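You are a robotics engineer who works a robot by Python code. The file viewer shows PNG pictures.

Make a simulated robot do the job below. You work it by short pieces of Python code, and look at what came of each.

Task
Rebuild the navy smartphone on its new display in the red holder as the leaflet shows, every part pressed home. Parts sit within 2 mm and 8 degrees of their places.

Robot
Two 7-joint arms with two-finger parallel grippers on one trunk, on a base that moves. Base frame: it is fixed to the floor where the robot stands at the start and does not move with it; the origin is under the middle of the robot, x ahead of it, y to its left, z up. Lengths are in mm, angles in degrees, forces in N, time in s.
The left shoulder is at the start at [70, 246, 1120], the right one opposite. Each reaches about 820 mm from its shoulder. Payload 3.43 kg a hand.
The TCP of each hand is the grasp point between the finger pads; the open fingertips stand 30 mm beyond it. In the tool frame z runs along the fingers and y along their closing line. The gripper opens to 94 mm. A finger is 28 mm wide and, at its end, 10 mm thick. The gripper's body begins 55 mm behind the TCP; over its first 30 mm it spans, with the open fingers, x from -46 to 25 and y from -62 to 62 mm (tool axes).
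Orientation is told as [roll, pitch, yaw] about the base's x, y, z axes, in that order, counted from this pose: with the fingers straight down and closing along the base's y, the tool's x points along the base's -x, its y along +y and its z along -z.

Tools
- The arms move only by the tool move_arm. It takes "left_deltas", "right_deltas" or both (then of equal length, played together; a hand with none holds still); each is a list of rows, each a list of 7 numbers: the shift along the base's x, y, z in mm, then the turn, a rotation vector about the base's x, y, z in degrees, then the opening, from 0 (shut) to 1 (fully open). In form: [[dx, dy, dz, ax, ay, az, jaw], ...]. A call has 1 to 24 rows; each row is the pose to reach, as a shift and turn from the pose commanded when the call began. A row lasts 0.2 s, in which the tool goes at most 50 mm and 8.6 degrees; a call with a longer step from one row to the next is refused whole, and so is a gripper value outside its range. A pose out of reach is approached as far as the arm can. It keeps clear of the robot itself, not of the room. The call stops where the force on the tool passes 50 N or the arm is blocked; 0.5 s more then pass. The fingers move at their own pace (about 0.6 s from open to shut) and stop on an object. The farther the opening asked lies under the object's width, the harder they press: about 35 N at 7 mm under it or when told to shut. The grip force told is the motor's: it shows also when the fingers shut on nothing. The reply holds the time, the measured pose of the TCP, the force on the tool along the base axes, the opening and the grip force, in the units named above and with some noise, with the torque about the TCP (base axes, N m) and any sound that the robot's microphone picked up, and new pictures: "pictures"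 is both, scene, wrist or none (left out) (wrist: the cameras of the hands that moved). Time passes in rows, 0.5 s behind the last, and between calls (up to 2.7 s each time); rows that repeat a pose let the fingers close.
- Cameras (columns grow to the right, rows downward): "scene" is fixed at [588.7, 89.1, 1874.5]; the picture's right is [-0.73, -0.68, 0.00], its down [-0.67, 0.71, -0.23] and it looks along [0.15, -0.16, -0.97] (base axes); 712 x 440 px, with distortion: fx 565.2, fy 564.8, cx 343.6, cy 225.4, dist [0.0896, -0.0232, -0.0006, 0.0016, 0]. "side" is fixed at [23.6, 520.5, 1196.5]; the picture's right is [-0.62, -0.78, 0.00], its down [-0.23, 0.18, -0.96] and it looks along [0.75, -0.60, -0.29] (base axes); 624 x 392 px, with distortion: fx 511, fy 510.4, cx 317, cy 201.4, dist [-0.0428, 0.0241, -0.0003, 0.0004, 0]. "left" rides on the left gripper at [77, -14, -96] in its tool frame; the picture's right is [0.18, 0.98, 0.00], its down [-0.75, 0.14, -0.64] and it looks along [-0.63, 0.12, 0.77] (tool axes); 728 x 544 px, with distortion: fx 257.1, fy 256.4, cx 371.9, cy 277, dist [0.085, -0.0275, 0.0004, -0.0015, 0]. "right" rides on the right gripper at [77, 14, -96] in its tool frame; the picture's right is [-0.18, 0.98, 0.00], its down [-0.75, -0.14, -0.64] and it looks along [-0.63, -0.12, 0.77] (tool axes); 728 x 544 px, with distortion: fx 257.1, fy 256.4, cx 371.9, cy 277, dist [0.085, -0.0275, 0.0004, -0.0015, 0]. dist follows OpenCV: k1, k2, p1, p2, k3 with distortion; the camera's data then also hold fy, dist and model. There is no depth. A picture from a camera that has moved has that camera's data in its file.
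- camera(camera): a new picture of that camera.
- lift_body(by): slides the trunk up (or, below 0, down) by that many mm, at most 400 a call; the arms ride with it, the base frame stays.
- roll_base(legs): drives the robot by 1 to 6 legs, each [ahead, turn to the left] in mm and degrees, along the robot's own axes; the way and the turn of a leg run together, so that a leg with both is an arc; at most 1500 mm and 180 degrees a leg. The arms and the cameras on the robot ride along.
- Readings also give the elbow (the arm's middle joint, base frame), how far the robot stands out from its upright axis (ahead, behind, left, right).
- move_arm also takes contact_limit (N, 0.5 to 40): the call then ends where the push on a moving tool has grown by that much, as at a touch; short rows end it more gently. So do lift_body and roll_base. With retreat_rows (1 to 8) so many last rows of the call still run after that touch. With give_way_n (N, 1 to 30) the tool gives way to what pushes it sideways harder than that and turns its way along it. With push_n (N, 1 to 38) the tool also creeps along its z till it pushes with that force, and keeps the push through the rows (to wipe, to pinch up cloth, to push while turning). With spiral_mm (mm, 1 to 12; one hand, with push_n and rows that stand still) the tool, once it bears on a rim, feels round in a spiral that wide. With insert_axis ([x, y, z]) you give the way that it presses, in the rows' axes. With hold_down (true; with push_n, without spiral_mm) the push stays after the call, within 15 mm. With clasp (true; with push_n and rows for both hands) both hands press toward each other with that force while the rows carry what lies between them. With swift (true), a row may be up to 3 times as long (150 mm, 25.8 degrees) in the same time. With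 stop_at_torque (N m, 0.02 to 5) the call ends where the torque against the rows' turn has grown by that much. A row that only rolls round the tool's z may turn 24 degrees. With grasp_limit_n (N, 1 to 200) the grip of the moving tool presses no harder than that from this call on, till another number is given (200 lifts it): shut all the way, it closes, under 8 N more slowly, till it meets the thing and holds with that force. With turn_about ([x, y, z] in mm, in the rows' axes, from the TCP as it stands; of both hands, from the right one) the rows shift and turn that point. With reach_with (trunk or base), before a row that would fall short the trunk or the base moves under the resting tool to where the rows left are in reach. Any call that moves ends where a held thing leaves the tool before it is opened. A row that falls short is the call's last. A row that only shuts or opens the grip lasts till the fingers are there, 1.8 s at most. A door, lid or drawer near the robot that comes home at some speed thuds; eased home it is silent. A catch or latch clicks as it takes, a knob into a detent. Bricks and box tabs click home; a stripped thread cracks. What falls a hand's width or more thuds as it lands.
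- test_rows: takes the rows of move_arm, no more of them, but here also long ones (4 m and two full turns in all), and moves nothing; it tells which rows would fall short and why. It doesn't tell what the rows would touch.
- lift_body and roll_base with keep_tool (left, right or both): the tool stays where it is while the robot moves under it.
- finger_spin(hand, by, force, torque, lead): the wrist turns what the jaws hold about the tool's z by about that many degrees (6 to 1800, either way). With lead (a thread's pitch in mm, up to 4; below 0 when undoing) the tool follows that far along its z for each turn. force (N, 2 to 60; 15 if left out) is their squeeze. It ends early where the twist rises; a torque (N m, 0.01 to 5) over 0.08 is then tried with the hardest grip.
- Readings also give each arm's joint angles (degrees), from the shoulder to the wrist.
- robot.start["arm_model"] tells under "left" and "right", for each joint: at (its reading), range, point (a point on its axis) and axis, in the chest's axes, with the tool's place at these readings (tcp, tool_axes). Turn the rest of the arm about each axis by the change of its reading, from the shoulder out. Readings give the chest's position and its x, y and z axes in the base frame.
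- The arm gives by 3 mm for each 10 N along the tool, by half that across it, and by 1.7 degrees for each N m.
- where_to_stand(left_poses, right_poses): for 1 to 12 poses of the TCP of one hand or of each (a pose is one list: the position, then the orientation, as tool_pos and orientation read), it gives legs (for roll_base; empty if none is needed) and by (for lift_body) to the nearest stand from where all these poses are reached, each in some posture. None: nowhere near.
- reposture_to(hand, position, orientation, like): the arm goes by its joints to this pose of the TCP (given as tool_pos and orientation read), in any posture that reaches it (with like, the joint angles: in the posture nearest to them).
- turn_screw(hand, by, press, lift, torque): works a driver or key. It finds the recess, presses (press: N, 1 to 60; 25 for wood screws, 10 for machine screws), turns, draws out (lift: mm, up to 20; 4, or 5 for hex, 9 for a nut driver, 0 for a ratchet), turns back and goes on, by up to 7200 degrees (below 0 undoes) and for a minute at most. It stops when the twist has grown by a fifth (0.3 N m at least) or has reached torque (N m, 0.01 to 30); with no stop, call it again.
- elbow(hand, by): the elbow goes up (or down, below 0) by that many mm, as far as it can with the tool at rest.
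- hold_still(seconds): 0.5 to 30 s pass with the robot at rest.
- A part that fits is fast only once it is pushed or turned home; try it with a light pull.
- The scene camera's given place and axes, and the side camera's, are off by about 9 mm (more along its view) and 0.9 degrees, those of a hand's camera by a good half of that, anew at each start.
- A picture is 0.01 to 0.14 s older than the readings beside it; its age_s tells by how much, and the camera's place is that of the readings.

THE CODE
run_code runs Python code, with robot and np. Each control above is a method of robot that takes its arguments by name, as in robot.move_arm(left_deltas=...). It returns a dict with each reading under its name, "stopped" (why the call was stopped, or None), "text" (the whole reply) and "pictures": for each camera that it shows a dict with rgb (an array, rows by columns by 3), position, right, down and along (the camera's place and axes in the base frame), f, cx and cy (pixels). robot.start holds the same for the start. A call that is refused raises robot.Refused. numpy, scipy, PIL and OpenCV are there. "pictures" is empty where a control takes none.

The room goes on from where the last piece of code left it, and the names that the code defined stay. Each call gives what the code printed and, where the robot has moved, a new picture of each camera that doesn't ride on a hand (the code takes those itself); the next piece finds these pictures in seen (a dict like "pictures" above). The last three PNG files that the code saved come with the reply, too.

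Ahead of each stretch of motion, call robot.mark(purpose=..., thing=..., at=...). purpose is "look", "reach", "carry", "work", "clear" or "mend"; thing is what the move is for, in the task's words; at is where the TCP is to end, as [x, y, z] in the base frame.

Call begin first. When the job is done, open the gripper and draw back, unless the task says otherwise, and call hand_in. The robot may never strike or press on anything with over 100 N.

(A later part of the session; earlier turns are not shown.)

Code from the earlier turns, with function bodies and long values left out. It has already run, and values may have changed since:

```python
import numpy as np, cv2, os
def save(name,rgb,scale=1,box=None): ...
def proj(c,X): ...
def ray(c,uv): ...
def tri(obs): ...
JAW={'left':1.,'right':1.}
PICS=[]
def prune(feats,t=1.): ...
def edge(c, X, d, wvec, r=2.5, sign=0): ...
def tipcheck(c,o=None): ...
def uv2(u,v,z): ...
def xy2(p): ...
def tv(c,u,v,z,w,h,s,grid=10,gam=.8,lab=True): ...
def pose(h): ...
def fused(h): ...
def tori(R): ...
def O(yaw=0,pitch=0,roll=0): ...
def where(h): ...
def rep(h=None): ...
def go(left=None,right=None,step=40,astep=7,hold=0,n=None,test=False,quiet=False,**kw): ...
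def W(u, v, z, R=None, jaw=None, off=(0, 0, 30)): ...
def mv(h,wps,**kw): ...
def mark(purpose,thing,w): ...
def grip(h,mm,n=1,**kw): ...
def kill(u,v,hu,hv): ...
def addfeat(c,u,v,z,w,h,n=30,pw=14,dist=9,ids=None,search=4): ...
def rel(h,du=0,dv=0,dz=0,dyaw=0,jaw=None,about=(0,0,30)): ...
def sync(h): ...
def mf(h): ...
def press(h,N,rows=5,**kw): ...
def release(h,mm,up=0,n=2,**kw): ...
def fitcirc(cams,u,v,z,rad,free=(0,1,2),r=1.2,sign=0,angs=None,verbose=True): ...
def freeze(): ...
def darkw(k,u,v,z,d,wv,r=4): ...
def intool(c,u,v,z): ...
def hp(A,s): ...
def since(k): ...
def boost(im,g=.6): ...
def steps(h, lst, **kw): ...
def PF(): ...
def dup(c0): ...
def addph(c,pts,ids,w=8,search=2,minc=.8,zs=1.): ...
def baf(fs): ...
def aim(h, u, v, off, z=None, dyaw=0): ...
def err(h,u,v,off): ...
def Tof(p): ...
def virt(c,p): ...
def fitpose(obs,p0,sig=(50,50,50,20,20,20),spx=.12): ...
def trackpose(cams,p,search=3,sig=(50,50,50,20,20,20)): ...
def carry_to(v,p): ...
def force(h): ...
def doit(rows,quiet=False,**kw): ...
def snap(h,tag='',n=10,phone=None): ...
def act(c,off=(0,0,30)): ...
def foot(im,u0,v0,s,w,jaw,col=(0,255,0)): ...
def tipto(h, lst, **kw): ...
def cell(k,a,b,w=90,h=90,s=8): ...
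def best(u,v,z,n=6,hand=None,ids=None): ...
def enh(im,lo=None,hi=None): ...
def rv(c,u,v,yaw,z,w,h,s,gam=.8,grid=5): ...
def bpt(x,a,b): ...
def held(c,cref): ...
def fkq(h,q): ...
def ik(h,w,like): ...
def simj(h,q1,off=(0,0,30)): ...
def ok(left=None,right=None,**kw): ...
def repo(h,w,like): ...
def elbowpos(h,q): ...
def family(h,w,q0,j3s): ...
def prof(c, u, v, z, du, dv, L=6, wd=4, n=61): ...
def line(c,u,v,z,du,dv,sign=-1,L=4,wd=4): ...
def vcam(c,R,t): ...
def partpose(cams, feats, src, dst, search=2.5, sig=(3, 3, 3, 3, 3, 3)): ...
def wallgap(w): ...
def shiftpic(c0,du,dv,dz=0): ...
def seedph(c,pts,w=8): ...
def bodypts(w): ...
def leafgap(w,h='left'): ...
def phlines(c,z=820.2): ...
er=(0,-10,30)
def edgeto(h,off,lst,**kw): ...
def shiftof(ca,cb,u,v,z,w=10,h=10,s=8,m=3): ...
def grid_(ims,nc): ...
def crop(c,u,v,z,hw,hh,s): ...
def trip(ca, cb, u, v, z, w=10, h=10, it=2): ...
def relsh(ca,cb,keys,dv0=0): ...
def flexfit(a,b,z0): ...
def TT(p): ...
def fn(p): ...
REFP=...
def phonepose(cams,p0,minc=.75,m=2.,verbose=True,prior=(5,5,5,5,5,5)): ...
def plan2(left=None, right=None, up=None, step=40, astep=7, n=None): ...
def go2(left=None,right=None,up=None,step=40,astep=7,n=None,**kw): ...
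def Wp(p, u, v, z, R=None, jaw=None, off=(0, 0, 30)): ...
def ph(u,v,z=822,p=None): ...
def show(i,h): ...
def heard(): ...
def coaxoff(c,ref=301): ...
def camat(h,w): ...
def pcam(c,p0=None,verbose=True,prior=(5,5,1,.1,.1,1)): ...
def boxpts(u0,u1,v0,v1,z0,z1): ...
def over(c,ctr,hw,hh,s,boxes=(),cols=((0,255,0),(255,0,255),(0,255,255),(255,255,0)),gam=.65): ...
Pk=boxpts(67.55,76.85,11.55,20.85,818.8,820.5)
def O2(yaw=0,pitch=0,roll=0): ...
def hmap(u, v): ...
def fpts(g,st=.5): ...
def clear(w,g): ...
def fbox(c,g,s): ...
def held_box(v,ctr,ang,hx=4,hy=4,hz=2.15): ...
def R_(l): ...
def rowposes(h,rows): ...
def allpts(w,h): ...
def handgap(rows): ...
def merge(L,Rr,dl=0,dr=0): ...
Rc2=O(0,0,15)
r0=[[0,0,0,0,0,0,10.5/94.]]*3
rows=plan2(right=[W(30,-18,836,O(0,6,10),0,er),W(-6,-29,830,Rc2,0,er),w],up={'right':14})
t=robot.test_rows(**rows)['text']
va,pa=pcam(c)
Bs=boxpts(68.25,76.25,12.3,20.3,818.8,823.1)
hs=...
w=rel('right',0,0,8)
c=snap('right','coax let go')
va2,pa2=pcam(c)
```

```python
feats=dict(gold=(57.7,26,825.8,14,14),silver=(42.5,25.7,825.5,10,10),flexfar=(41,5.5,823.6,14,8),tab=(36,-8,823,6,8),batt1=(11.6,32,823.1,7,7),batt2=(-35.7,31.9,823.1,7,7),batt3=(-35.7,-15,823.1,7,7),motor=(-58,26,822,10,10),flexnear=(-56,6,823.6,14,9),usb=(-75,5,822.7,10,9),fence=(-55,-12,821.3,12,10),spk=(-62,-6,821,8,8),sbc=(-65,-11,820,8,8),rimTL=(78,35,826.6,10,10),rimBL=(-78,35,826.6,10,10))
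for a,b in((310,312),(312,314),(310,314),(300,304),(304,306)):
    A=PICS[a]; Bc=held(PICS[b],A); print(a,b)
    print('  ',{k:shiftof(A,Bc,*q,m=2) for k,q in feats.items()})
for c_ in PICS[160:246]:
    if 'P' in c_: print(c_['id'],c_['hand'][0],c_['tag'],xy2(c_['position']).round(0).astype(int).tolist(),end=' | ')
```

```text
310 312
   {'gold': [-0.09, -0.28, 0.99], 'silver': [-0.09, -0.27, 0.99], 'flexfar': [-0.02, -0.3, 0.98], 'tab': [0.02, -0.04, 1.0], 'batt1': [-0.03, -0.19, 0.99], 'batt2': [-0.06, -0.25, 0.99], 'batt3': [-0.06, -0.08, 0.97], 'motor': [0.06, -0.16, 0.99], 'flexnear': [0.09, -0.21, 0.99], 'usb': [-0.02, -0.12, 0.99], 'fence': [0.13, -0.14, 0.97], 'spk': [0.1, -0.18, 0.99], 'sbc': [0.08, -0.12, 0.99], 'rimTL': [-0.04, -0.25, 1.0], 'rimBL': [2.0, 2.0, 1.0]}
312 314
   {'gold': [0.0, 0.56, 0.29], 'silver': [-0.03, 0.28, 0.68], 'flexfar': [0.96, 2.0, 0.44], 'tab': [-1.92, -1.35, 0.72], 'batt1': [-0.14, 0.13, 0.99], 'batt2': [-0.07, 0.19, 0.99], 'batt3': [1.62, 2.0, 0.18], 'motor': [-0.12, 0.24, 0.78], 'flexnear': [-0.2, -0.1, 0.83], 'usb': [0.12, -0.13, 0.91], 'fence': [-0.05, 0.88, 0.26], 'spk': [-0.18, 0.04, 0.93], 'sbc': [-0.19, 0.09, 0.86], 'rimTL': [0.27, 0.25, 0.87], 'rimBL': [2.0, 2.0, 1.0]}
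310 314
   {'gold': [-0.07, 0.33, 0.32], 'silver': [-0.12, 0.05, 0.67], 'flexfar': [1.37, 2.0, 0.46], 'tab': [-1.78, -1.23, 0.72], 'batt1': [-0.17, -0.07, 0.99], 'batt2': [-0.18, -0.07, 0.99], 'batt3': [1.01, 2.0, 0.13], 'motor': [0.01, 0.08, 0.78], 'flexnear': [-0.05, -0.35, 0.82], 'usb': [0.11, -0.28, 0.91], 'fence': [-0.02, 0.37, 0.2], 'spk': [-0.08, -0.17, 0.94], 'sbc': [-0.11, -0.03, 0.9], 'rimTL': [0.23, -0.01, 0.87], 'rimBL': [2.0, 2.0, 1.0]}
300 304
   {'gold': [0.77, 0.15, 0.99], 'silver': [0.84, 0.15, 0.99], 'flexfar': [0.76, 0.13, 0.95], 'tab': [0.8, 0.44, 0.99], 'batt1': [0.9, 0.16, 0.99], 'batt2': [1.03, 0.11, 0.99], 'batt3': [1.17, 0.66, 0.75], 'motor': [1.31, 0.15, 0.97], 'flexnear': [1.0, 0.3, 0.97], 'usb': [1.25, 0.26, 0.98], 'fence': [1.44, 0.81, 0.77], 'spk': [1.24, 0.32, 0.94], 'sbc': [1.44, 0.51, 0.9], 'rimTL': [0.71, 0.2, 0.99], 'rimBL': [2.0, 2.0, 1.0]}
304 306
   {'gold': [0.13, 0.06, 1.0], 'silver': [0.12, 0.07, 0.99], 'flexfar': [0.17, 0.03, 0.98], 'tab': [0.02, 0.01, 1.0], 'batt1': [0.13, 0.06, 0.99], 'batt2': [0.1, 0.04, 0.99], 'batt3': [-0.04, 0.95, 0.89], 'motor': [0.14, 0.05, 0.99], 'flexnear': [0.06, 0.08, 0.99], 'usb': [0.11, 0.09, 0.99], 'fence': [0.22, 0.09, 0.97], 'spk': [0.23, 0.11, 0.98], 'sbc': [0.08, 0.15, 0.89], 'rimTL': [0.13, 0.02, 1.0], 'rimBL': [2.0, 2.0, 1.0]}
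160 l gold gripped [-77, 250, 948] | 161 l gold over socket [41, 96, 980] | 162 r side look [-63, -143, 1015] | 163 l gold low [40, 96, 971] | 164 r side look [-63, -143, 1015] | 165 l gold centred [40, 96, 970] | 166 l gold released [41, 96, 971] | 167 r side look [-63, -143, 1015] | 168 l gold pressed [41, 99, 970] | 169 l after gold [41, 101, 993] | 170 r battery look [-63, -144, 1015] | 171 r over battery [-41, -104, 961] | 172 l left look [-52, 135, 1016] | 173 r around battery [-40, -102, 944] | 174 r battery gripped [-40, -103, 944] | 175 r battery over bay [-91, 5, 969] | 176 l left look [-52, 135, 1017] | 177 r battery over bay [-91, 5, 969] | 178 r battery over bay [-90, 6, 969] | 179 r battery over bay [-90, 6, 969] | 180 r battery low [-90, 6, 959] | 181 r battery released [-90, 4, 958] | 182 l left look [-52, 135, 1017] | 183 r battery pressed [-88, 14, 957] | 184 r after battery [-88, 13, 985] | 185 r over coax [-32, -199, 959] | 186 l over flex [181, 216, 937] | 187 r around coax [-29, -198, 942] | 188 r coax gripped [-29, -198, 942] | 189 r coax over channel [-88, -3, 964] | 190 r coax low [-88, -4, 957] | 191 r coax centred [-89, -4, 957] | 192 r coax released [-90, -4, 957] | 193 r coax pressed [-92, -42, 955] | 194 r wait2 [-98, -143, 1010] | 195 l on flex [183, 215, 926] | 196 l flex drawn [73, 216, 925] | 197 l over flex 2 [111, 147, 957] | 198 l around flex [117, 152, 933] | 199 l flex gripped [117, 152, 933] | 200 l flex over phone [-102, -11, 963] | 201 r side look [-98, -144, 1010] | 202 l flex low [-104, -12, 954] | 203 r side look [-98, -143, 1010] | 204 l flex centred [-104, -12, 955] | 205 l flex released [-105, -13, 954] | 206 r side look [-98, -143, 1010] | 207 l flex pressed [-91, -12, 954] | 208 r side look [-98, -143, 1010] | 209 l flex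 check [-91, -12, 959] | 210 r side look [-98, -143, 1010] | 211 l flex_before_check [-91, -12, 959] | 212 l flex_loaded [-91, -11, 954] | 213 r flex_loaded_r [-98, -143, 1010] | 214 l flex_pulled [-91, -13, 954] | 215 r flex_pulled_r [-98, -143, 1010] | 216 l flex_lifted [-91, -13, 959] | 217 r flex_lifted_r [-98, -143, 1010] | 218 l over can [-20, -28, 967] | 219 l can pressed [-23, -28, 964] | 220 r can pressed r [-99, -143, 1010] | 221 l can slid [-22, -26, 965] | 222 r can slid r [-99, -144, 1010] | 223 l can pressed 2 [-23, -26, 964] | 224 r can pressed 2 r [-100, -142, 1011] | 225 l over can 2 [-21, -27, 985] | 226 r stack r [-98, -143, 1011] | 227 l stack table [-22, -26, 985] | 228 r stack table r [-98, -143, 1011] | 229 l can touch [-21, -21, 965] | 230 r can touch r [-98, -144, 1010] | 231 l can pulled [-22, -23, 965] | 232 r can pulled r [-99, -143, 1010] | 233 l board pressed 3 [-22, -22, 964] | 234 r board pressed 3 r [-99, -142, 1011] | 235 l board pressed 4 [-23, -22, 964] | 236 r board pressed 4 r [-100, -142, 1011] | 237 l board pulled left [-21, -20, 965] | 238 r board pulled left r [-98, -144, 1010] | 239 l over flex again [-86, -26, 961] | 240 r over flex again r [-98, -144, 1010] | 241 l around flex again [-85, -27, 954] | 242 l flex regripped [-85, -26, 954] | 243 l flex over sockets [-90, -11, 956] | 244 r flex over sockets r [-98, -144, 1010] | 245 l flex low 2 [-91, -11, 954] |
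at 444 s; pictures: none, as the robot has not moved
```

```python
ser=[194,201,203,206,208,210,213,215,217,220,222,224,226,230,232,234,236,238,240,244,246,248,250,252,254,257,259,266]
A=PICS[194]
ft=dict(frame1=(-48,-35,821,8,8),motor=(-58,26,822,12,12),cxN=(-55,-28.5,821.5,10,8),cxF=(39,-28.5,821.5,10,8),sfence=(57,-28,821.5,12,12),can=(57,-12,822.6,16,14),gold=(57,26,825.8,14,14),subf=(-55,-12,821.3,12,10),spk=(-66,-22,820,16,10),usb=(-75,5,822.7,10,9),batt=(-35.7,-15,823.1,7,7))
print('    ',list(ft))
for k in ser:
    Bc=held(PICS[k],A); s={n:shiftof(A,Bc,*q,m=2.5) for n,q in ft.items()}; b=np.array(s['frame1'][:2])
    print(k,PICS[k]['tag'][:14].ljust(14),' '.join(('%5.2f,%5.2f'%tuple(np.array(v[:2])-(0 if n=='frame1' else b)) if v[2]>.85 else '     -     ')+'|' for n,v in s.items()))
save('a.png',np.hstack([tv(k,0,0,821.5,90,170,5) for k in (194,217,228,266)]))
```

```text
['frame1', 'motor', 'cxN', 'cxF', 'sfence', 'can', 'gold', 'subf', 'spk', 'usb', 'batt']
194 wait2          -0.00, 0.00|  0.00,-0.00|  0.00,-0.00|  0.00,-0.00|  0.00,-0.00|  0.00,-0.00|  0.00, 0.00|  0.00, 0.00|  0.00, 0.00|  0.00, 0.00|  0.00, 0.00|
201 side look      -2.50, 0.39|  2.80, 0.09|  2.84,-0.01|  2.93, 0.00|      -     |      -     |  2.85, 0.03|  2.87,-0.03|  2.81, 0.03|  2.83, 0.12|  2.89,-0.01|
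203 side look       0.27, 0.01|  0.15, 0.09|  0.15,-0.01|  0.20, 0.06|      -     |      -     |  0.13, 0.05|  0.18, 0.09|  0.13, 0.11|  0.16, 0.13|  0.15, 0.02|
206 side look       0.81, 0.32| -0.49, 0.13| -0.50, 0.02| -0.36, 0.02|      -     |      -     | -0.41, 0.10| -0.46, 0.06| -0.51, 0.08| -0.52, 0.20|      -     |
208 side look       0.45,-0.44|  0.18, 0.07|  0.16,-0.05| -0.07,-0.10|      -     |      -     | -0.03, 0.02|  0.22, 0.13|  0.23, 0.15|  0.24, 0.21|  0.19, 0.10|
210 side look       0.18, 0.01|  0.24, 0.11|  0.24,-0.04|  0.17,-0.04|      -     |      -     |  0.17, 0.01|  0.31, 0.18|  0.30, 0.20|  0.30, 0.25|  0.30, 0.05|
213 flex_loaded_r   0.23,-0.15|  0.21, 0.27|  0.24,-0.06|      -     |      -     |      -     |  0.25, 0.30|  0.28, 0.34|  0.26, 0.36|  0.25, 0.40|  0.29, 0.25|
215 flex_pulled_r   0.50,-0.63| -0.02, 0.37|  0.34,-0.06|  0.11,-0.27|      -     |      -     |  0.11,-0.17|  0.19,-0.15|  0.15,-0.08|  0.31, 0.01|  0.02, 0.38|
217 flex_lifted_r  -0.01, 0.01|  0.40, 0.29|  0.66,-0.02|  0.67,-0.32|      -     |      -     |  0.48,-0.28|  0.53,-0.15|  0.54,-0.13|  0.65,-0.06|  0.45, 0.21|
220 can pressed r   0.94,-0.74| -0.11, 0.33|  0.16,-0.01| -0.20,-0.55|      -     |      -     |      -     |      -     |  0.07,-0.10|  0.20,-0.02| -0.06, 0.25|
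222 can slid r      0.63, 0.45| -0.15,-0.26|  0.25, 0.04|  0.03,-0.37|      -     |      -     |      -     |      -     |  0.13,-0.04|  0.12,-0.05| -0.09,-0.24|
224 can pressed 2   1.36,-0.78|  0.05,-0.19|  0.45, 0.05| -0.27,-0.76|      -     |      -     |      -     |      -     |  0.34, 0.09|  0.36, 0.13|  0.03,-0.28|
226 stack r         0.31, 1.19| -0.11,-0.12|  0.21, 0.11| -0.04,-1.24|      -     |      -     |      -     |      -     |  0.27, 0.43|  0.26, 0.40| -0.04,-0.33|
230 can touch r     0.59, 1.20| -0.11,-0.01|  0.16, 0.10|  0.22,-1.35|      -     |      -     |      -     |      -     |  0.18, 0.46|  0.16, 0.52| -0.02,-0.39|
232 can pulled r    0.67, 0.88| -0.05,-0.04|  0.23, 0.11|  0.10,-1.43|      -     |      -     |      -     |      -     |  0.29, 0.45|  0.28, 0.51|  0.00,-0.33|
234 board pressed   1.23, 0.10|  0.03,-0.10|  0.28, 0.08| -0.16,-1.42|      -     |      -     |      -     |      -     |  0.31, 0.44|  0.33, 0.49|  0.02,-0.31|
236 board pressed   1.55,-0.00| -0.19,-0.13|  0.10, 0.10| -0.43,-1.42|      -     |      -     |      -     |      -     |  0.16, 0.43|  0.19, 0.46| -0.17,-0.38|
238 board pulled l  0.45, 1.17| -0.01,-0.09|  0.32, 0.10|  0.20,-1.27|      -     |      -     |      -     |      -     |  0.37, 0.43|  0.32, 0.45|  0.11,-0.39|
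240 over flex agai -2.40, 1.49|  2.66,-0.21|  3.26, 0.03|  3.24,-0.54|      -     |      -     |  3.17,-0.37|      -     |  3.26, 0.33|  3.11, 0.29|  2.91,-0.31|
244 flex over sock  2.50, 1.39| -2.31,-0.07| -1.72, 0.08|      -     |      -     |      -     | -1.80,-0.22|      -     | -1.72, 0.40| -1.85, 0.36| -2.05,-0.22|
246 flex low 2 r    0.69, 1.26| -0.52,-0.12|  0.08, 0.07|  0.06,-0.46|      -     |      -     |  0.00,-0.21|      -     |  0.09, 0.38| -0.06, 0.36| -0.24,-0.27|
248 flex proud 2 r  2.50, 1.34| -2.28,-0.06| -1.69, 0.09| -1.66,-0.41|      -     |      -     | -1.74,-0.23|      -     | -1.68, 0.44| -1.83, 0.36| -2.00,-0.19|
250 flex touch r    0.69, 1.30| -0.46,-0.15|  0.16, 0.08|      -     |      -     |      -     |  0.15,-0.24|      -     |  0.11, 0.43|  0.00, 0.43| -0.15,-0.23|
252 over front cam  0.36, 1.12| -0.23,-0.09|  0.39, 0.05|  0.55,-0.42| -0.04,-0.08|      -     |  0.40,-0.18|      -     |  0.30, 0.44|  0.19, 0.39|  0.04,-0.28|
254 front camera p  0.81, 0.80| -0.25,-0.10|  0.29, 0.07|  0.22,-0.68|      -     |      -     |      -     |      -     |  0.17, 0.48|  0.15, 0.54| -0.08,-0.28|
257 beside front c  0.47, 1.29| -0.35,-0.07|  0.25, 0.06|  0.37,-0.42| -0.24,-0.25|      -     |      -     |      -     |  0.11, 0.42|  0.04, 0.45| -0.11,-0.24|
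259 over front cam  2.50, 1.34| -2.44,-0.07| -1.87, 0.08| -1.77,-0.44| -2.30,-0.16|      -     | -2.00,-0.22| -2.09, 0.51| -2.02, 0.48| -2.10, 0.51| -2.25,-0.21|
266 top end check   1.01, 0.83|  0.02,-0.05|  0.20, 0.09|  0.32,-0.68|  0.12,-0.53|  0.22,-0.38|  0.41,-0.43|  0.15, 0.53|  0.14, 0.54|  0.12, 0.60| -0.02,-0.24|
at 444 s; pictures: a.png
```

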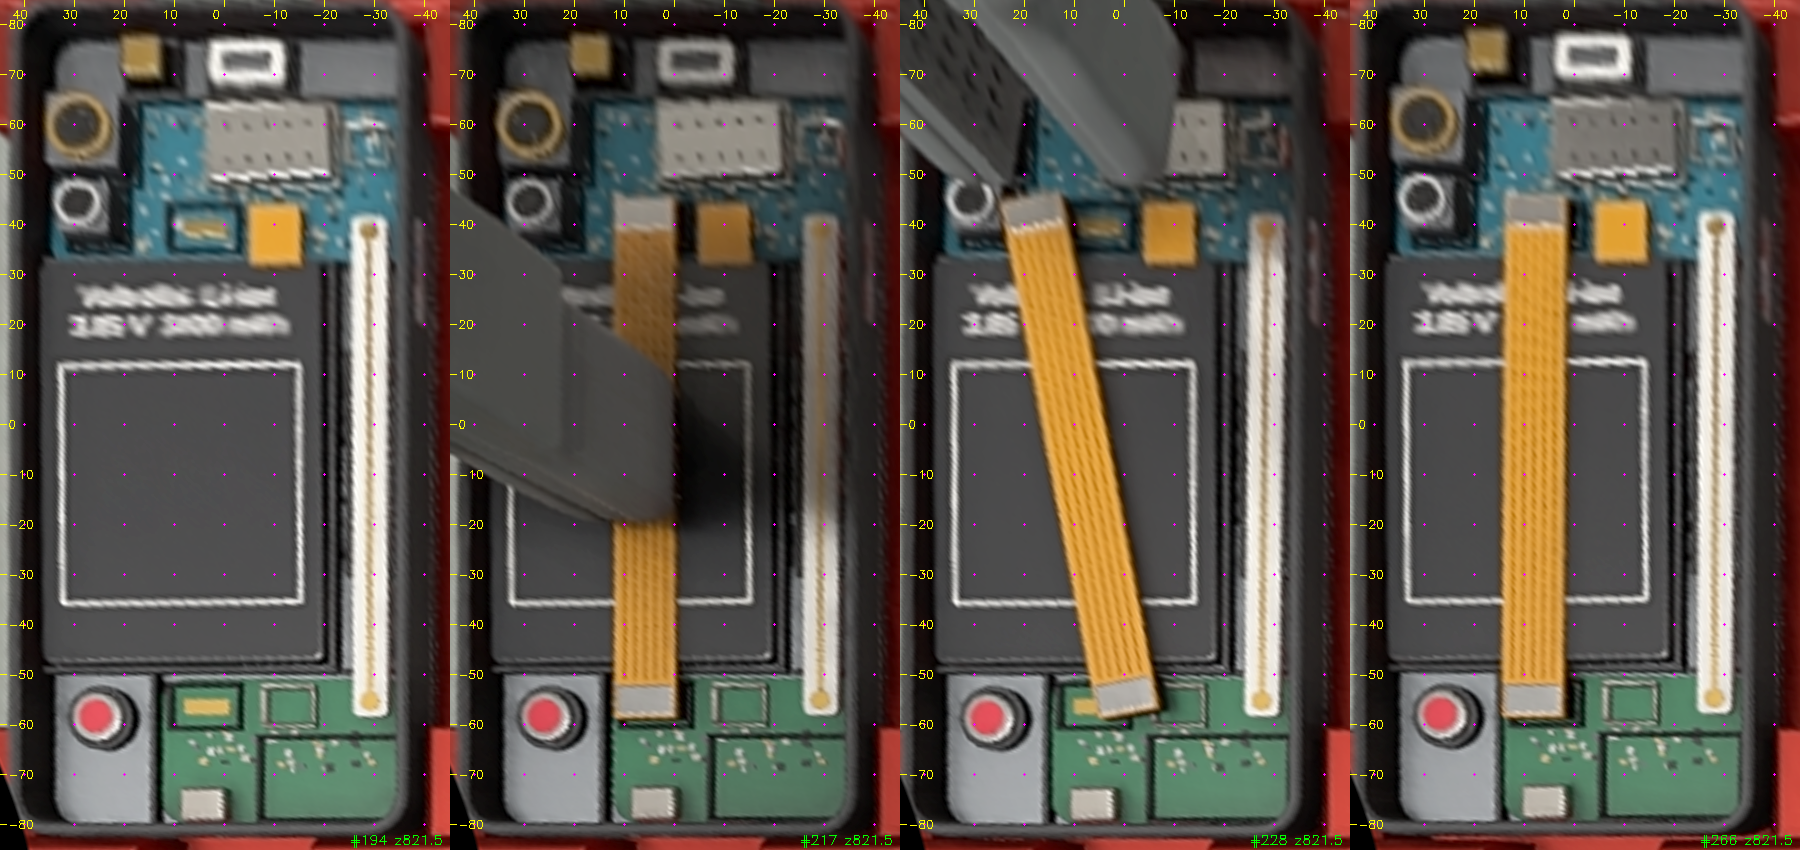

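```python
BATT=[(249,(-35.7,31.9,823.1),7,7),(249,(-35.7,-15.1,823.1),7,7),(258,(11.6,32,823.1),7,7),(258,(11.6,-15,823.1),7,7),(258,(22,22,823.1),12,11),(258,(22,-9,823.1),10,11)]
def pcamB(k,p0):
    global REFP
    keep=REFP; REFP=BATT
    try: return pcam(k,p0,prior=(5,5,2,.03,.03,1))
    finally: REFP=keep
VB={}
for k in (182,184,193,194,196,197,198,201): 
    try: print(k,end=' '); VB[k]=pcamB(k,[.3,-.3,821.9,0,0,0])[0]
    except Exception as e: print(k,'ERR',e)
for k in (265,266,310,312,311,313,317,323,324,325,326,327):
    try: print(k,end=' '); VB[k]=pcamB(k,[.6,-.2,821.9,0,0,0])[0]
    except Exception as e: print(k,'ERR',e)
save('a.png',np.hstack([tv(VB[k],0,0,821,84,170,5) for k in (196,197,265,312)]))
save('b.png',np.hstack([tv(VB[k],-55,-5,820.5,80,56,11,grid=5) for k in (193,326)]))
```

```text
182 phone [  0.46   0.48 824.07  -0.     0.    -0.85] n 2 rms px 0.00 []
184 phone [  0.59  -0.1  822.42  -0.     0.     0.22] n 2 rms px 0.00 []
193 phone [ -0.14  -0.48 822.51  -0.     0.    -0.27] n 4 rms px 0.10 []
194 phone [ -0.33  -1.64 822.85  -0.     0.    -0.16] n 6 rms px 0.09 []
196 196 ERR need at least one array to concatenate
197 197 ERR need at least one array to concatenate
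198 198 ERR need at least one array to concatenate
201 phone [ -0.51  -1.95 823.17  -0.     0.    -0.21] n 4 rms px 0.11 []
265 phone [  0.74  -0.57 821.84  -0.01  -0.    -0.31] n 5 rms px 0.10 []
266 phone [ -0.04  -1.04 823.27   0.     0.    -0.22] n 6 rms px 0.12 []
310 phone [  1.03   0.15 822.02  -0.02  -0.    -0.25] n 6 rms px 0.17 []
312 phone [  0.96   0.08 822.01  -0.02  -0.    -0.2 ] n 6 rms px 0.15 []
311 phone [  0.54  -0.36 822.05  -0.     0.    -0.01] n 4 rms px 0.14 []
313 phone [  0.38  -0.76 822.27   0.01   0.     0.06] n 5 rms px 0.14 []
317 phone [  0.53  -0.2  822.32   0.01   0.    -0.15] n 5 rms px 0.14 []
323 phone [  0.59  -0.59 821.69  -0.    -0.01  -0.23] n 6 rms px 0.11 []
324 phone [  1.14  -0.02 822.29   0.    -0.01  -0.09] n 6 rms px 0.12 []
325 phone [  0.53  -0.47 822.19   0.     0.    -0.05] n 4 rms px 0.15 []
326 phone [  0.54  -0.37 822.09   0.     0.     0.04] n 4 rms px 0.07 []
327 phone [  0.43  -0.58 822.43   0.     0.    -0.11] n 4 rms px 0.16 []
Traceback (most recent call last):
  File "code301", line 14, in <module>
    save('a.png',np.hstack([tv(VB[k],0,0,821,84,170,5) for k in (196,197,265,312)]))
                               ~~^^^
KeyError: 196
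at 444 s; pictures: none, as the robot has not moved
```

```python
save('a.png',np.hstack([tv(k,0,0,821,84,170,5) for k in (196,197,198)]+[tv(VB[k],0,0,821,84,170,5) for k in (265,)]))
save('b.png',np.hstack([tv(VB[k],-55,-5,820.5,80,56,11,grid=5) for k in (193,326)]))
for k in(193,326): print(xy2(VB[k]['P']+VB[k]['R']@er),tori(VB[k]['R']),xy2(VB[k]['position']))
```

```text
[ -8.32 -28.33 819.59] [12.65 -0.21  0.09] [-91.42 -41.64 954.63]
[ -7.7  -29.06 819.88] [14.67 -0.1   0.25] [-90.47 -47.38 954.54]
at 444 s; pictures: a.png, b.png
```

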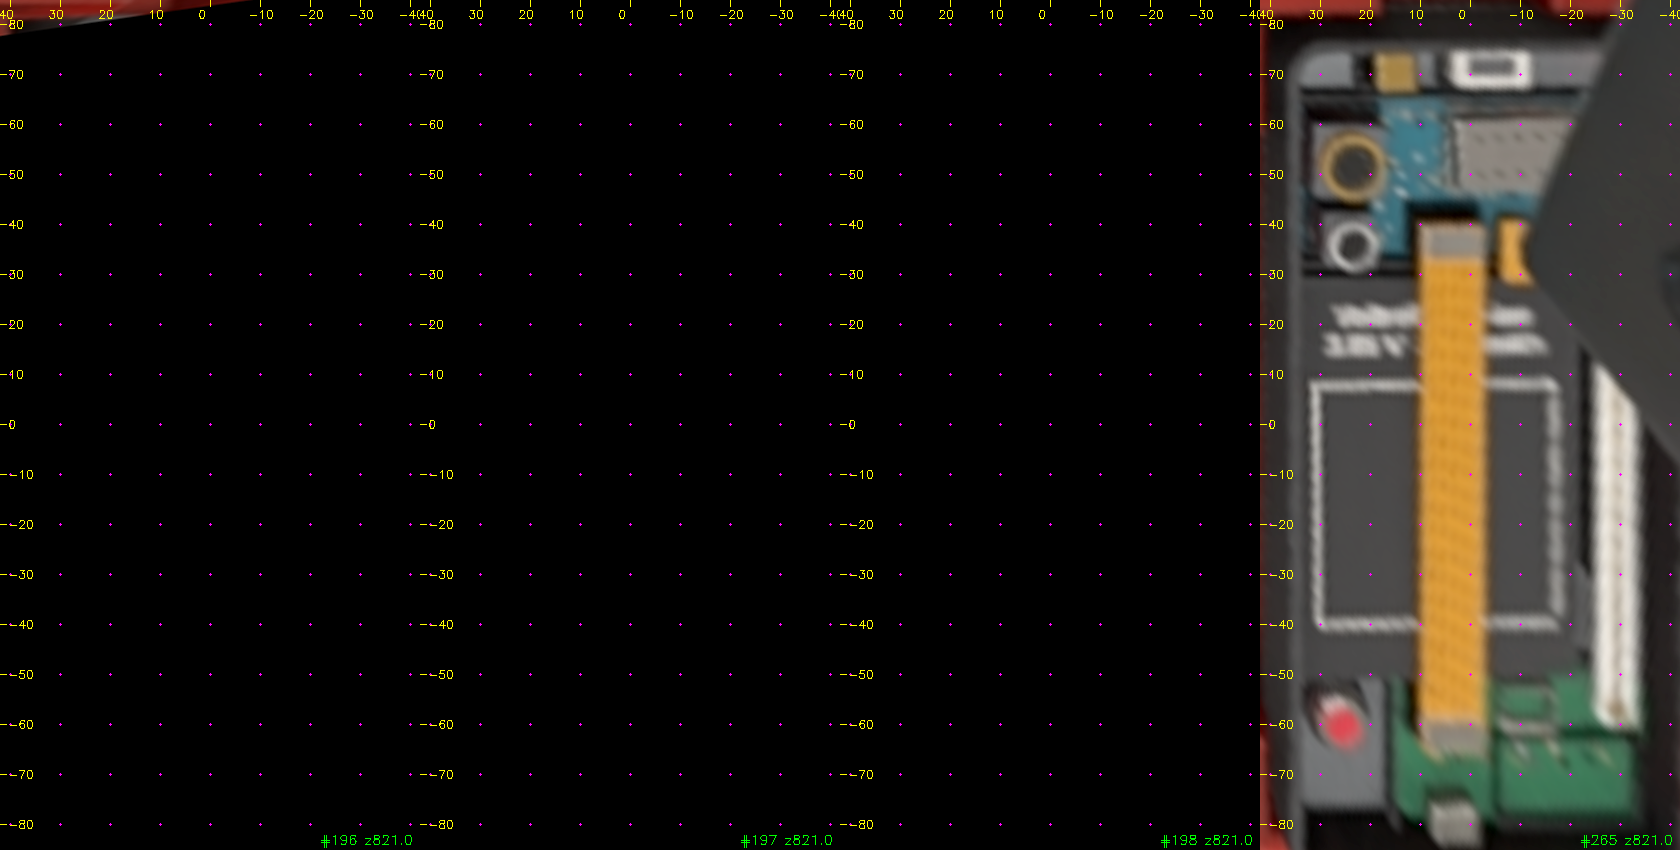

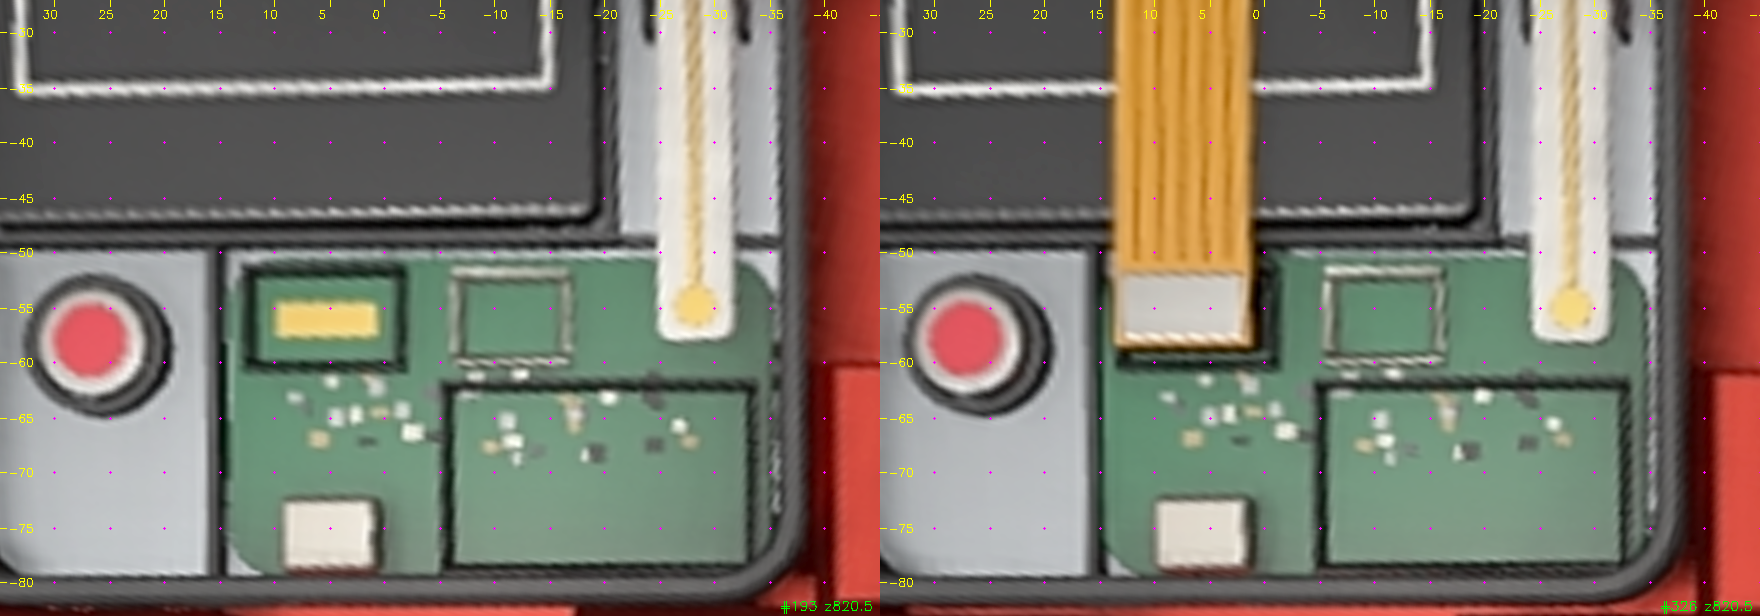

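```python
for k in (185,187,188,189,190,191,192,200,202,209,210,217,239,243,245,247,249,251,258,264,288,318,320):
    try: print(k,end=' '); VB[k]=pcamB(k,[.3,-.4,822.2,0,0,0])[0]
    except Exception as e: print(k,'ERR',e)
def multi(t,q,w,h,ks,minc=.7,it=3):
    X=uv2(*q); T=VB[t]
    px0=proj(T,X)[0]
    for i in range(it):
        u_,v_,z_=xy2(X); ob=[(T,px0)]; used=[]
        for k in ks:
            if k==t or k not in VB: continue
            p_=proj(VB[k],X)[0]
            if not(6<p_[0]<722 and 6<p_[1]<420) or (X-VB[k]['position'])@VB[k]['along']<0: continue
            s=shiftof(T,VB[k],u_,v_,z_,w,h,m=2)
            if s[2]>minc and max(abs(s[0]),abs(s[1]))<1.95: ob.append((VB[k],proj(VB[k],uv2(u_+s[0],v_+s[1],z_))[0])); used.append(k)
        if len(ob)<2: return None
        X,e=tri(ob); X_=X
        d=ray(T,px0); d=d[0] if np.ndim(d)>1 else d; X=T['position']+d*(X[2]-T['position'][2])/d[2]
    return xy2(X_).round(2).tolist(),used,round(float(np.abs(e).max()),2)
late=[265,310,312,311,313,317,323,324,325,327,318,320,288]
for nm,(q,w,h) in dict(can=((57,-12,822.6),14,11),canR=((57,-18,822.6),8,14),sf=((57,-28,821.5),11,11),gold=((57,26,825.8),14,14),silver=((42,26,825.5),9,9),comp=((60,13,820.8),9,8),comp2=((46,-21,820.8),7,9),tab=((38,-10.5,823),13,13),flexF=((41,5.5,823.6),15,8),ear=((72.5,-4,823),16,9)).items():
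    print(nm,multi(323,q,w,h,late),multi(324,q,w,h,late))
for nm,(q,w,h) in dict(fence=((-55.5,-11,821.3),13,11),comp=((-65,-12,820.2),12,6),comp3=((-65,-24,820.2),10,6),comp2=((-65,3,820.2),12,7),usb=((-75,5,822.7),10,8),flexN=((-55,6,823.6),14,9),motor=((-58,26,822),7,7)).items():
    print(nm,multi(327,q,w,h,late))
```

```text
185 185 ERR need at least one array to concatenate
187 187 ERR need at least one array to concatenate
188 188 ERR need at least one array to concatenate
189 phone [  0.45  -0.61 822.4    0.     0.    -0.38] n 4 rms px 0.12 []
190 phone [  0.53  -0.22 821.92   0.     0.    -0.15] n 4 rms px 0.12 []
191 phone [  0.53  -0.32 821.94  -0.     0.    -0.18] n 4 rms px 0.13 []
192 phone [  0.54  -0.24 821.95  -0.     0.    -0.16] n 4 rms px 0.14 []
200 phone [  0.56  -0.21 821.96   0.     0.     0.01] n 2 rms px 0.00 []
202 phone [  0.23  -0.53 822.79  -0.    -0.     0.02] n 2 rms px 0.00 []
209 phone [  0.15  -0.62 823.38   0.     0.01  -0.1 ] n 4 rms px 0.16 []
210 phone [ -0.37  -1.59 822.97  -0.     0.    -0.14] n 4 rms px 0.07 []
217 phone [ -0.4   -1.63 823.12  -0.     0.    -0.14] n 4 rms px 0.09 []
239 phone [ -0.12   0.04 822.06   0.     0.     0.01] n 2 rms px 0.00 []
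243 phone [ -0.12   0.1  822.25  -0.     0.     0.15] n 2 rms px 0.00 []
245 phone [ -0.11   0.01 822.2    0.    -0.    -0.02] n 2 rms px 0.00 []
247 phone [ -0.27  -0.11 822.59   0.     0.    -0.07] n 3 rms px 0.13 []
249 phone [ -0.14  -0.14 822.33   0.     0.    -0.14] n 3 rms px 0.10 []
251 phone [  0.11  -0.11 822.52  -0.    -0.    -0.06] n 6 rms px 0.14 []
258 phone [ -0.04   0.01 822.47  -0.    -0.    -0.05] n 6 rms px 0.13 []
264 phone [  0.7   -0.49 822.42  -0.01  -0.    -0.23] n 6 rms px 0.14 []
288 phone [  0.32   0.12 822.44   0.     0.    -0.16] n 6 rms px 0.13 []
318 phone [  0.56  -0.23 822.2    0.     0.     0.11] n 4 rms px 0.11 []
320 phone [  0.54  -0.24 821.9    0.    -0.     0.15] n 3 rms px 0.09 []
can ([57.01, -12.01, 822.66], [313, 324], 0.1) ([56.99, -11.94, 822.65], [313, 323], 0.1)
canR ([56.92, -18.13, 822.91], [313, 317, 324, 288], 0.5) ([56.94, -18.08, 822.78], [313, 317, 323, 288], 0.5)
sf ([56.98, -28.03, 821.46], [324], 0.0) ([57.16, -28.21, 820.76], [323], 0.0)
gold ([63.96, 26.85, 784.8], [324], 0.0) ([66.51, 27.14, 774.16], [323], 0.0)
silver ([41.94, 26.0, 825.77], [265, 310, 312, 311, 313, 317, 324, 325, 327, 288], 0.3) ([41.97, 26.09, 825.76], [265, 310, 312, 311, 313, 317, 323, 325, 327, 288], 0.3)
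comp ([59.61, 13.14, 822.95], [324], 0.0) ([59.77, 13.04, 821.98], [323], 0.0)
comp2 ([45.87, -20.71, 821.75], [324, 318, 288], 0.1) ([45.91, -20.72, 821.8], [323, 318, 288], 0.1)
tab ([38.02, -10.47, 823.07], [313, 317, 324, 288], 0.4) ([37.99, -10.42, 823.14], [313, 317, 323, 288], 0.7)
flexF ([41.21, 5.57, 823.78], [265, 310, 312, 313, 317, 324, 288], 0.7) ([41.24, 5.6, 823.77], [265, 310, 312, 313, 317, 323, 288], 0.7)
ear None None
fence ([-55.53, -11.01, 821.27], [311, 325, 288], 0.1)
comp ([-65.13, -12.05, 820.53], [311, 325, 318, 320, 288], 0.2)
comp3 ([-65.13, -24.04, 820.5], [311, 325, 318, 320, 288], 0.2)
comp2 ([-65.11, 2.95, 820.44], [311, 325, 318, 320, 288], 0.2)
usb ([-74.98, 4.9, 822.77], [265, 310, 312, 311, 325, 318, 320, 288], 0.6)
flexN ([-55.07, 5.91, 823.83], [311, 325, 318, 320, 288], 0.1)
motor ([-57.96, 26.16, 821.67], [311, 325, 318, 320, 288], 0.6)
at 444 s; pictures: none, as the robot has not moved
```

```python
FS=dict(fence=((-55.5,-11.6,821.3),13,11),comp=((-65,-12.6,820.4),12,6),comp3=((-65,-24.6,820.4),10,6),comp2=((-65,2.4,820.4),12,7),usb=((-75,4.3,822.7),10,8),cxN=((-55,-28.4,821.5),9,8),motor=((-58,26,822),7,7),b1=((-35.7,31.9,823.1),7,7),b2=((-35.7,-15.1,823.1),7,7),ribx=((-49.5,15.5,820.8),7,7))
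for nm,(q,w,h) in FS.items():
    q2=(q[0],q[1]+(.6 if nm[0] in 'fcu' else 0),q[2])
    print(nm,'\n  early',multi(193,q,w,h,[190,191,192,194,200,201,202] if nm!='cxN' else [194,200,201,202]),'\n  mid  ',multi(249,q2,w,h,[266,265,247,245]),'\n  late ',multi(326,q2,w,h,[311,312,318,320,288,310] if nm!='cxN' else [311,312]))
print('coax',[(k,shiftof(VB[193],VB[k],-55,-28.4,821.5,9,8)) for k in(192,194,200,202,209,210,217,249,266,311,325,326,327)])
print('flex',[(k,shiftof(VB[249],VB[k],-56,6,823.6,16,9)) for k in(209,245,247,251,258,264,266,311,325,326,327)])
```

```text
fence 
  early ([-55.39, -11.69, 821.2], [190, 191, 192, 194, 201], 0.2) 
  mid   ([-55.72, -11.07, 822.23], [247, 245], 0.2) 
  late  ([-55.51, -11.04, 821.33], [311, 288], 0.1)
comp 
  early ([-64.95, -12.71, 820.58], [190, 191, 192, 194, 200, 201, 202], 0.3) 
  mid   ([-65.05, -12.04, 820.74], [266, 247, 245], 0.2) 
  late  ([-65.04, -12.14, 820.61], [311, 318, 320, 288], 0.2)
comp3 
  early ([-64.96, -24.71, 820.55], [190, 191, 192, 194, 200, 201, 202], 0.2) 
  mid   ([-65.06, -24.02, 820.66], [266, 247, 245], 0.2) 
  late  ([-65.05, -24.08, 820.58], [311, 318, 320, 288], 0.2)
comp2 
  early ([-64.97, 2.31, 820.55], [190, 191, 192, 194, 200, 201, 202], 0.2) 
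  mid   ([-65.05, 2.93, 820.74], [266, 247, 245], 0.2) 
  late  ([-65.05, 2.89, 820.53], [311, 318, 320, 288], 0.2)
usb 
  early ([-74.91, 4.26, 822.56], [190, 191, 192, 194, 200, 201, 202], 0.3) 
  mid   ([-74.98, 4.79, 822.83], [266, 265, 247, 245], 0.4) 
  late  ([-74.95, 4.7, 822.83], [311, 312, 318, 320, 288, 310], 0.6)
cxN 
  early ([-55.12, -28.49, 822.0], [194, 200, 201, 202], 0.3) 
  mid   ([-55.14, -27.8, 822.02], [266, 265, 247, 245], 0.1) 
  late  ([-55.07, -28.09, 821.88], [311, 312], 0.5)
motor 
  early ([-57.9, 26.13, 821.96], [190, 191, 192, 194, 200, 201, 202], 0.4) 
  mid   ([-57.85, 26.08, 821.76], [266, 247, 245], 0.2) 
  late  ([-57.96, 26.09, 821.66], [311, 318, 320, 288], 0.6)
b1 
  early ([-35.66, 31.92, 823.06], [190, 191, 192, 194, 200, 201, 202], 0.1) 
  mid   ([-35.71, 31.89, 823.15], [266, 265, 247, 245], 0.1) 
  late  ([-35.71, 31.9, 823.11], [311, 312, 318, 320, 288, 310], 0.1)
b2 
  early ([-35.69, -15.1, 823.16], [190, 191, 192, 194, 200, 201, 202], 0.1) 
  mid   ([-35.75, -15.12, 823.21], [266, 265, 247, 245], 0.1) 
  late  ([-35.67, -15.09, 823.06], [311, 318, 320, 288], 0.0)
ribx 
  early ([-49.27, 15.76, 820.13], [190, 191, 192, 194, 202], 0.2) 
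  mid   ([-44.83, 18.56, 805.6], [247, 245], 0.1) 
  late  ([-49.38, 15.71, 820.32], [311], 0.1)
coax [(192, [0.62, -0.42, 0.96]), (194, [0.03, 0.21, 0.97]), (200, [-0.05, -0.19, 0.97]), (202, [-0.03, -0.16, 0.97]), (209, [0.07, -0.16, 0.97]), (210, [0.02, 0.14, 0.97]), (217, [0.32, 0.02, 0.97]), (249, [0.36, 0.26, 0.97]), (266, [0.32, 0.48, 0.97]), (311, [-0.18, 0.07, 0.98]), (325, [-0.01, 0.31, 0.98]), (326, [-0.15, 0.38, 0.98]), (327, [-0.12, 0.08, 0.98])]
flex [(209, [-0.02, -0.75, 0.99]), (245, [0.04, -0.54, 0.99]), (247, [0.46, 0.46, 0.98]), (251, [3.0, 1.94, 0.0]), (258, [3.0, 1.06, 0.01]), (264, [3.0, 0.26, 0.15]), (266, [-0.14, 0.06, 0.94]), (311, [-0.03, -0.1, 0.95]), (325, [-0.04, -0.1, 0.95]), (326, [-0.08, -0.15, 0.95]), (327, [0.0, -0.15, 0.95])]
at 444 s; pictures: none, as the robot has not moved
```

```python
cl=snap('left','waiting view')
save('a.png',cl['rgb'],1.5)
save('b.png',np.hstack([tv(cl,0,0,821.5,90,170,5),tv(VB[327],0,0,821.5,90,170,5),tv(VB[323],0,0,821.5,90,170,5)]))
```

```text
pic 328 left waiting view table feat 31 med 0.10 d [ 0.57 -0.25 -0.26] [-0.    0.02  0.04] vs est [ 0.3   0.29 -0.54]
   tip [-20.33 165.81 864.  ] ori [  0.14   0.13 -89.94]
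   cmd tip [-20.42 165.72 864.08] ori [  0.06   0.04 -89.98] g 0.85
at 444 s; pictures: a.png, b.png
```

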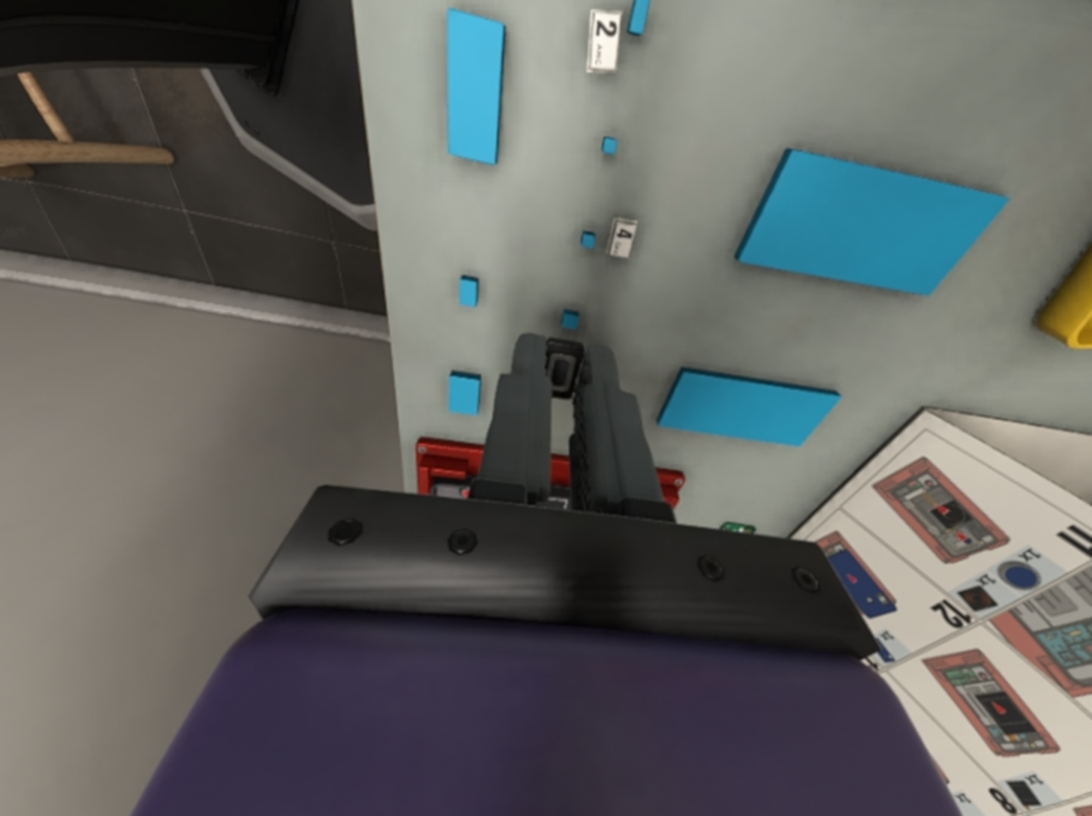

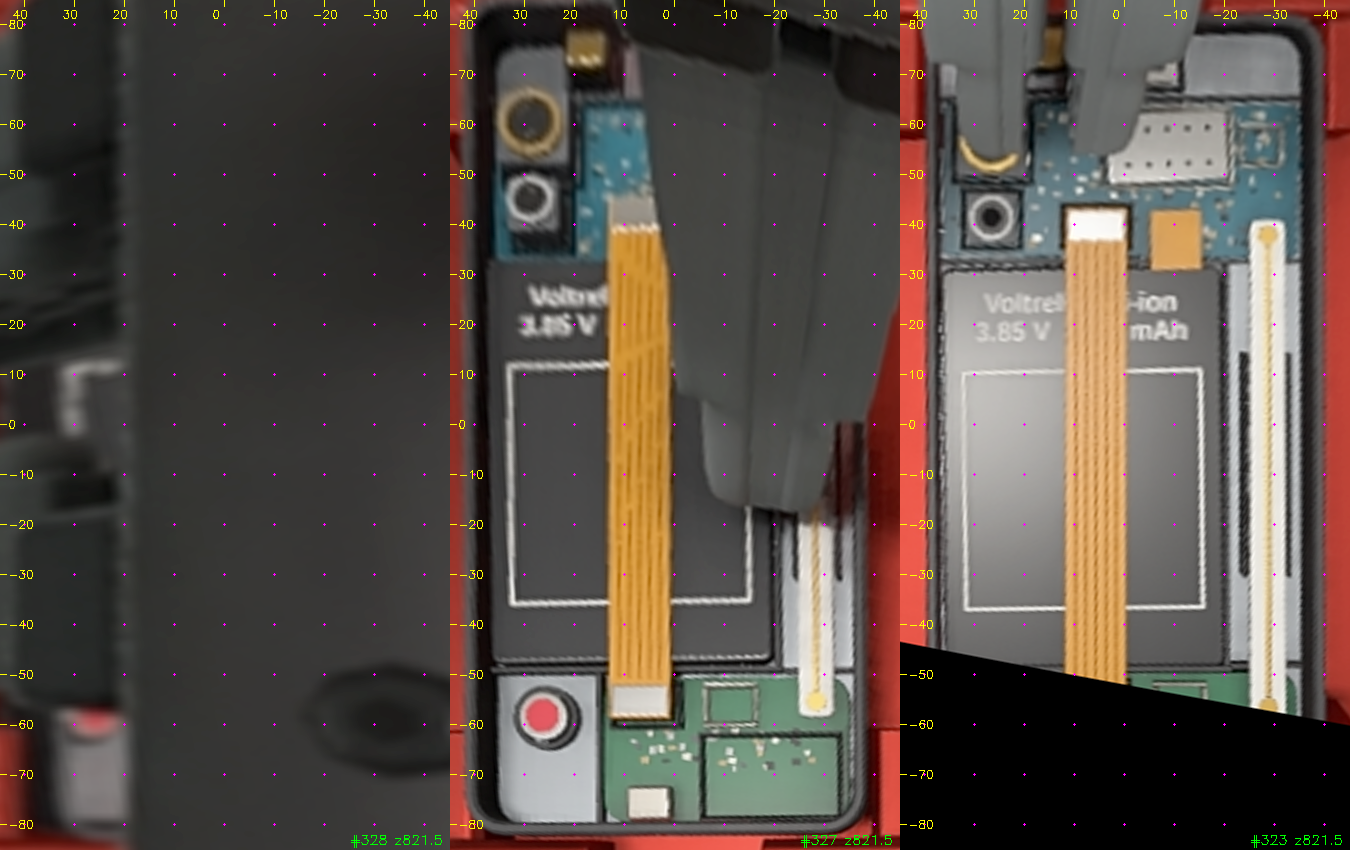

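```python
VB[315]=pcamB(315,[.5,-.3,822.2,0,0,0])[0]; VB[321]=pcamB(321,[.5,-.3,822.2,0,0,0])[0]; VB[309]=pcamB(309,[.5,-.3,822.2,0,0,0])[0]
print('far after pop',multi(323,(38.5,-28.5,822.5),9,8,[313,315,317,324,318,320]))
print('near after pop',multi(325,(-55,-28.2,822.5),9,8,[318,320,321,323,324]))
print('near proud',multi(309,(-55,-28.2,822.5),9,8,[310]))
print('far mid',multi(258,(39,-28.5,822),9,8,[249,247,266,264]),multi(266,(39,-28.5,822),9,8,[249,247,264]))
print('far early',multi(194,(39,-28.5,822),9,8,[200,202,209,201]))
for k in(252,257,259,203,206): VB[k]=pcamB(k,[0,-1.2,823,0,0,0])[0]
F2=dict(silver=(42,26,825.6,10,10),gold=(57,26,825.8,14,14),tab=(38,-10.5,823,13,13),comp2=(46,-22,820.8,9,7),sf=(57,-28,821.5,11,11),canN=(51,-10,822.6,18,7),canF=(62,-10,822.6,18,7),comp=(58,12,820.8,9,12),ear=(72.5,-4,823,16,9),cxF=(39,-28.5,822,9,8),rimTR=(78,-35,826.6,10,10),rimTL=(78,35,826.6,10,10),rimBR=(-78,-35,826.6,10,10),rimBL=(-78,35,826.6,10,10),rib=(-49,15,820.5,8,8))
for nm,q in F2.items(): print(nm,[shiftof(VB[194],VB[k],*q,m=2) for k in(201,210,217,259,266)])
```

```text
phone [  0.42  -0.12 822.36   0.01  -0.01  -0.13] n 5 rms px 0.11 []
phone [  0.57  -0.19 822.02   0.     0.     0.16] n 3 rms px 0.08 []
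phone [  0.6   -0.32 821.94   0.     0.     0.02] n 4 rms px 0.08 []
far after pop ([38.44, -28.21, 823.2], [313, 315, 317, 324, 318, 320], 0.3)
near after pop ([-55.23, -28.23, 823.11], [318, 320, 321], 0.2)
near proud None
far mid ([39.01, -28.49, 822.15], [249, 247, 266, 264], 0.2) ([38.85, -28.54, 822.09], [249, 247, 264], 0.2)
far early ([38.62, -28.68, 822.35], [200, 202, 209, 201], 0.3)
phone [ -0.4   -0.91 823.16   0.     0.    -0.08] n 6 rms px 0.12 []
phone [ -0.47  -0.74 822.92  -0.     0.    -0.06] n 6 rms px 0.13 []
phone [ -0.62  -0.58 823.05  -0.     0.    -0.08] n 6 rms px 0.14 []
phone [ -0.51  -1.75 823.26  -0.     0.    -0.19] n 5 rms px 0.07 []
phone [ -0.46  -1.71 823.03  -0.     0.    -0.08] n 4 rms px 0.08 []
silver [[-0.1, 0.05, 0.94], [-0.08, -0.14, 0.96], [-0.01, -0.7, 0.96], [0.2, 0.05, 0.96], [0.3, 0.06, 0.95]]
gold [[-0.21, 0.08, 0.86], [-0.14, -0.15, 0.9], [-0.09, -0.69, 0.89], [0.2, -0.07, 0.82], [0.31, -0.05, 0.97]]
tab [[-0.17, -0.06, 0.94], [0.15, -0.11, 0.96], [0.19, -0.17, 0.94], [-0.1, -0.01, 0.99], [0.06, -0.04, 0.99]]
comp2 [[0.1, -0.12, 0.7], [0.1, -0.29, 0.65], [0.32, -0.58, 0.9], [-0.06, 0.09, 0.9], [0.04, 0.02, 0.94]]
sf [[0.37, -0.03, 0.69], [0.09, -0.42, 0.7], [0.31, -0.78, 0.73], [-0.14, 0.06, 0.9], [0.1, -0.1, 0.9]]
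canN [[0.47, -0.88, 0.62], [0.52, -0.62, 0.71], [0.62, -0.36, 0.78], [-0.12, 0.37, 0.91], [-0.09, -0.23, 0.88]]
canF [[-0.37, 2.0, 0.91], [-0.26, -0.19, 0.92], [-0.05, -1.01, 0.92], [-0.07, -0.16, 0.93], [0.16, 0.08, 0.94]]
comp [[1.37, 2.0, 0.26], [-0.01, -0.25, 0.9], [0.16, -0.81, 0.88], [0.09, -0.15, 0.91], [0.2, 0.02, 0.92]]
ear [[-0.18, 0.07, 0.98], [-0.14, -0.07, 0.98], [-0.19, -0.09, 0.98], [0.49, 0.41, 0.76], [0.29, -0.09, 0.99]]
cxF [[-0.13, 0.14, 0.91], [-0.21, -0.16, 0.89], [0.04, -0.59, 0.89], [0.39, -0.24, 0.99], [0.33, -0.29, 0.98]]
rimTR [[0.15, 0.06, 0.98], [0.24, -0.26, 0.98], [0.17, -0.25, 0.97], [0.85, 0.03, 0.92], [-0.46, -0.37, 0.98]]
rimTL [[-0.01, 0.86, 0.96], [0.42, -0.25, 0.92], [0.03, 0.46, 0.95], [0.14, -0.49, 0.74], [-0.46, 0.62, 0.98]]
rimBR [[0.2, -0.03, 0.99], [0.03, 0.05, 1.0], [0.11, 0.03, 1.0], [0.09, -0.06, 0.99], [0.34, -0.16, 0.96]]
rimBL [[0.06, -0.37, 0.97], [-0.01, 0.04, 0.99], [0.06, -0.11, 0.99], [-0.07, -0.75, 0.82], [-0.1, -0.39, 0.96]]
rib [[2.0, -2.0, 0.16], [-0.1, 0.94, 0.49], [-0.05, 0.47, 0.57], [-0.11, 1.23, 0.38], [-0.1, 1.35, 0.38]]
at 444 s; pictures: none, as the robot has not moved
```

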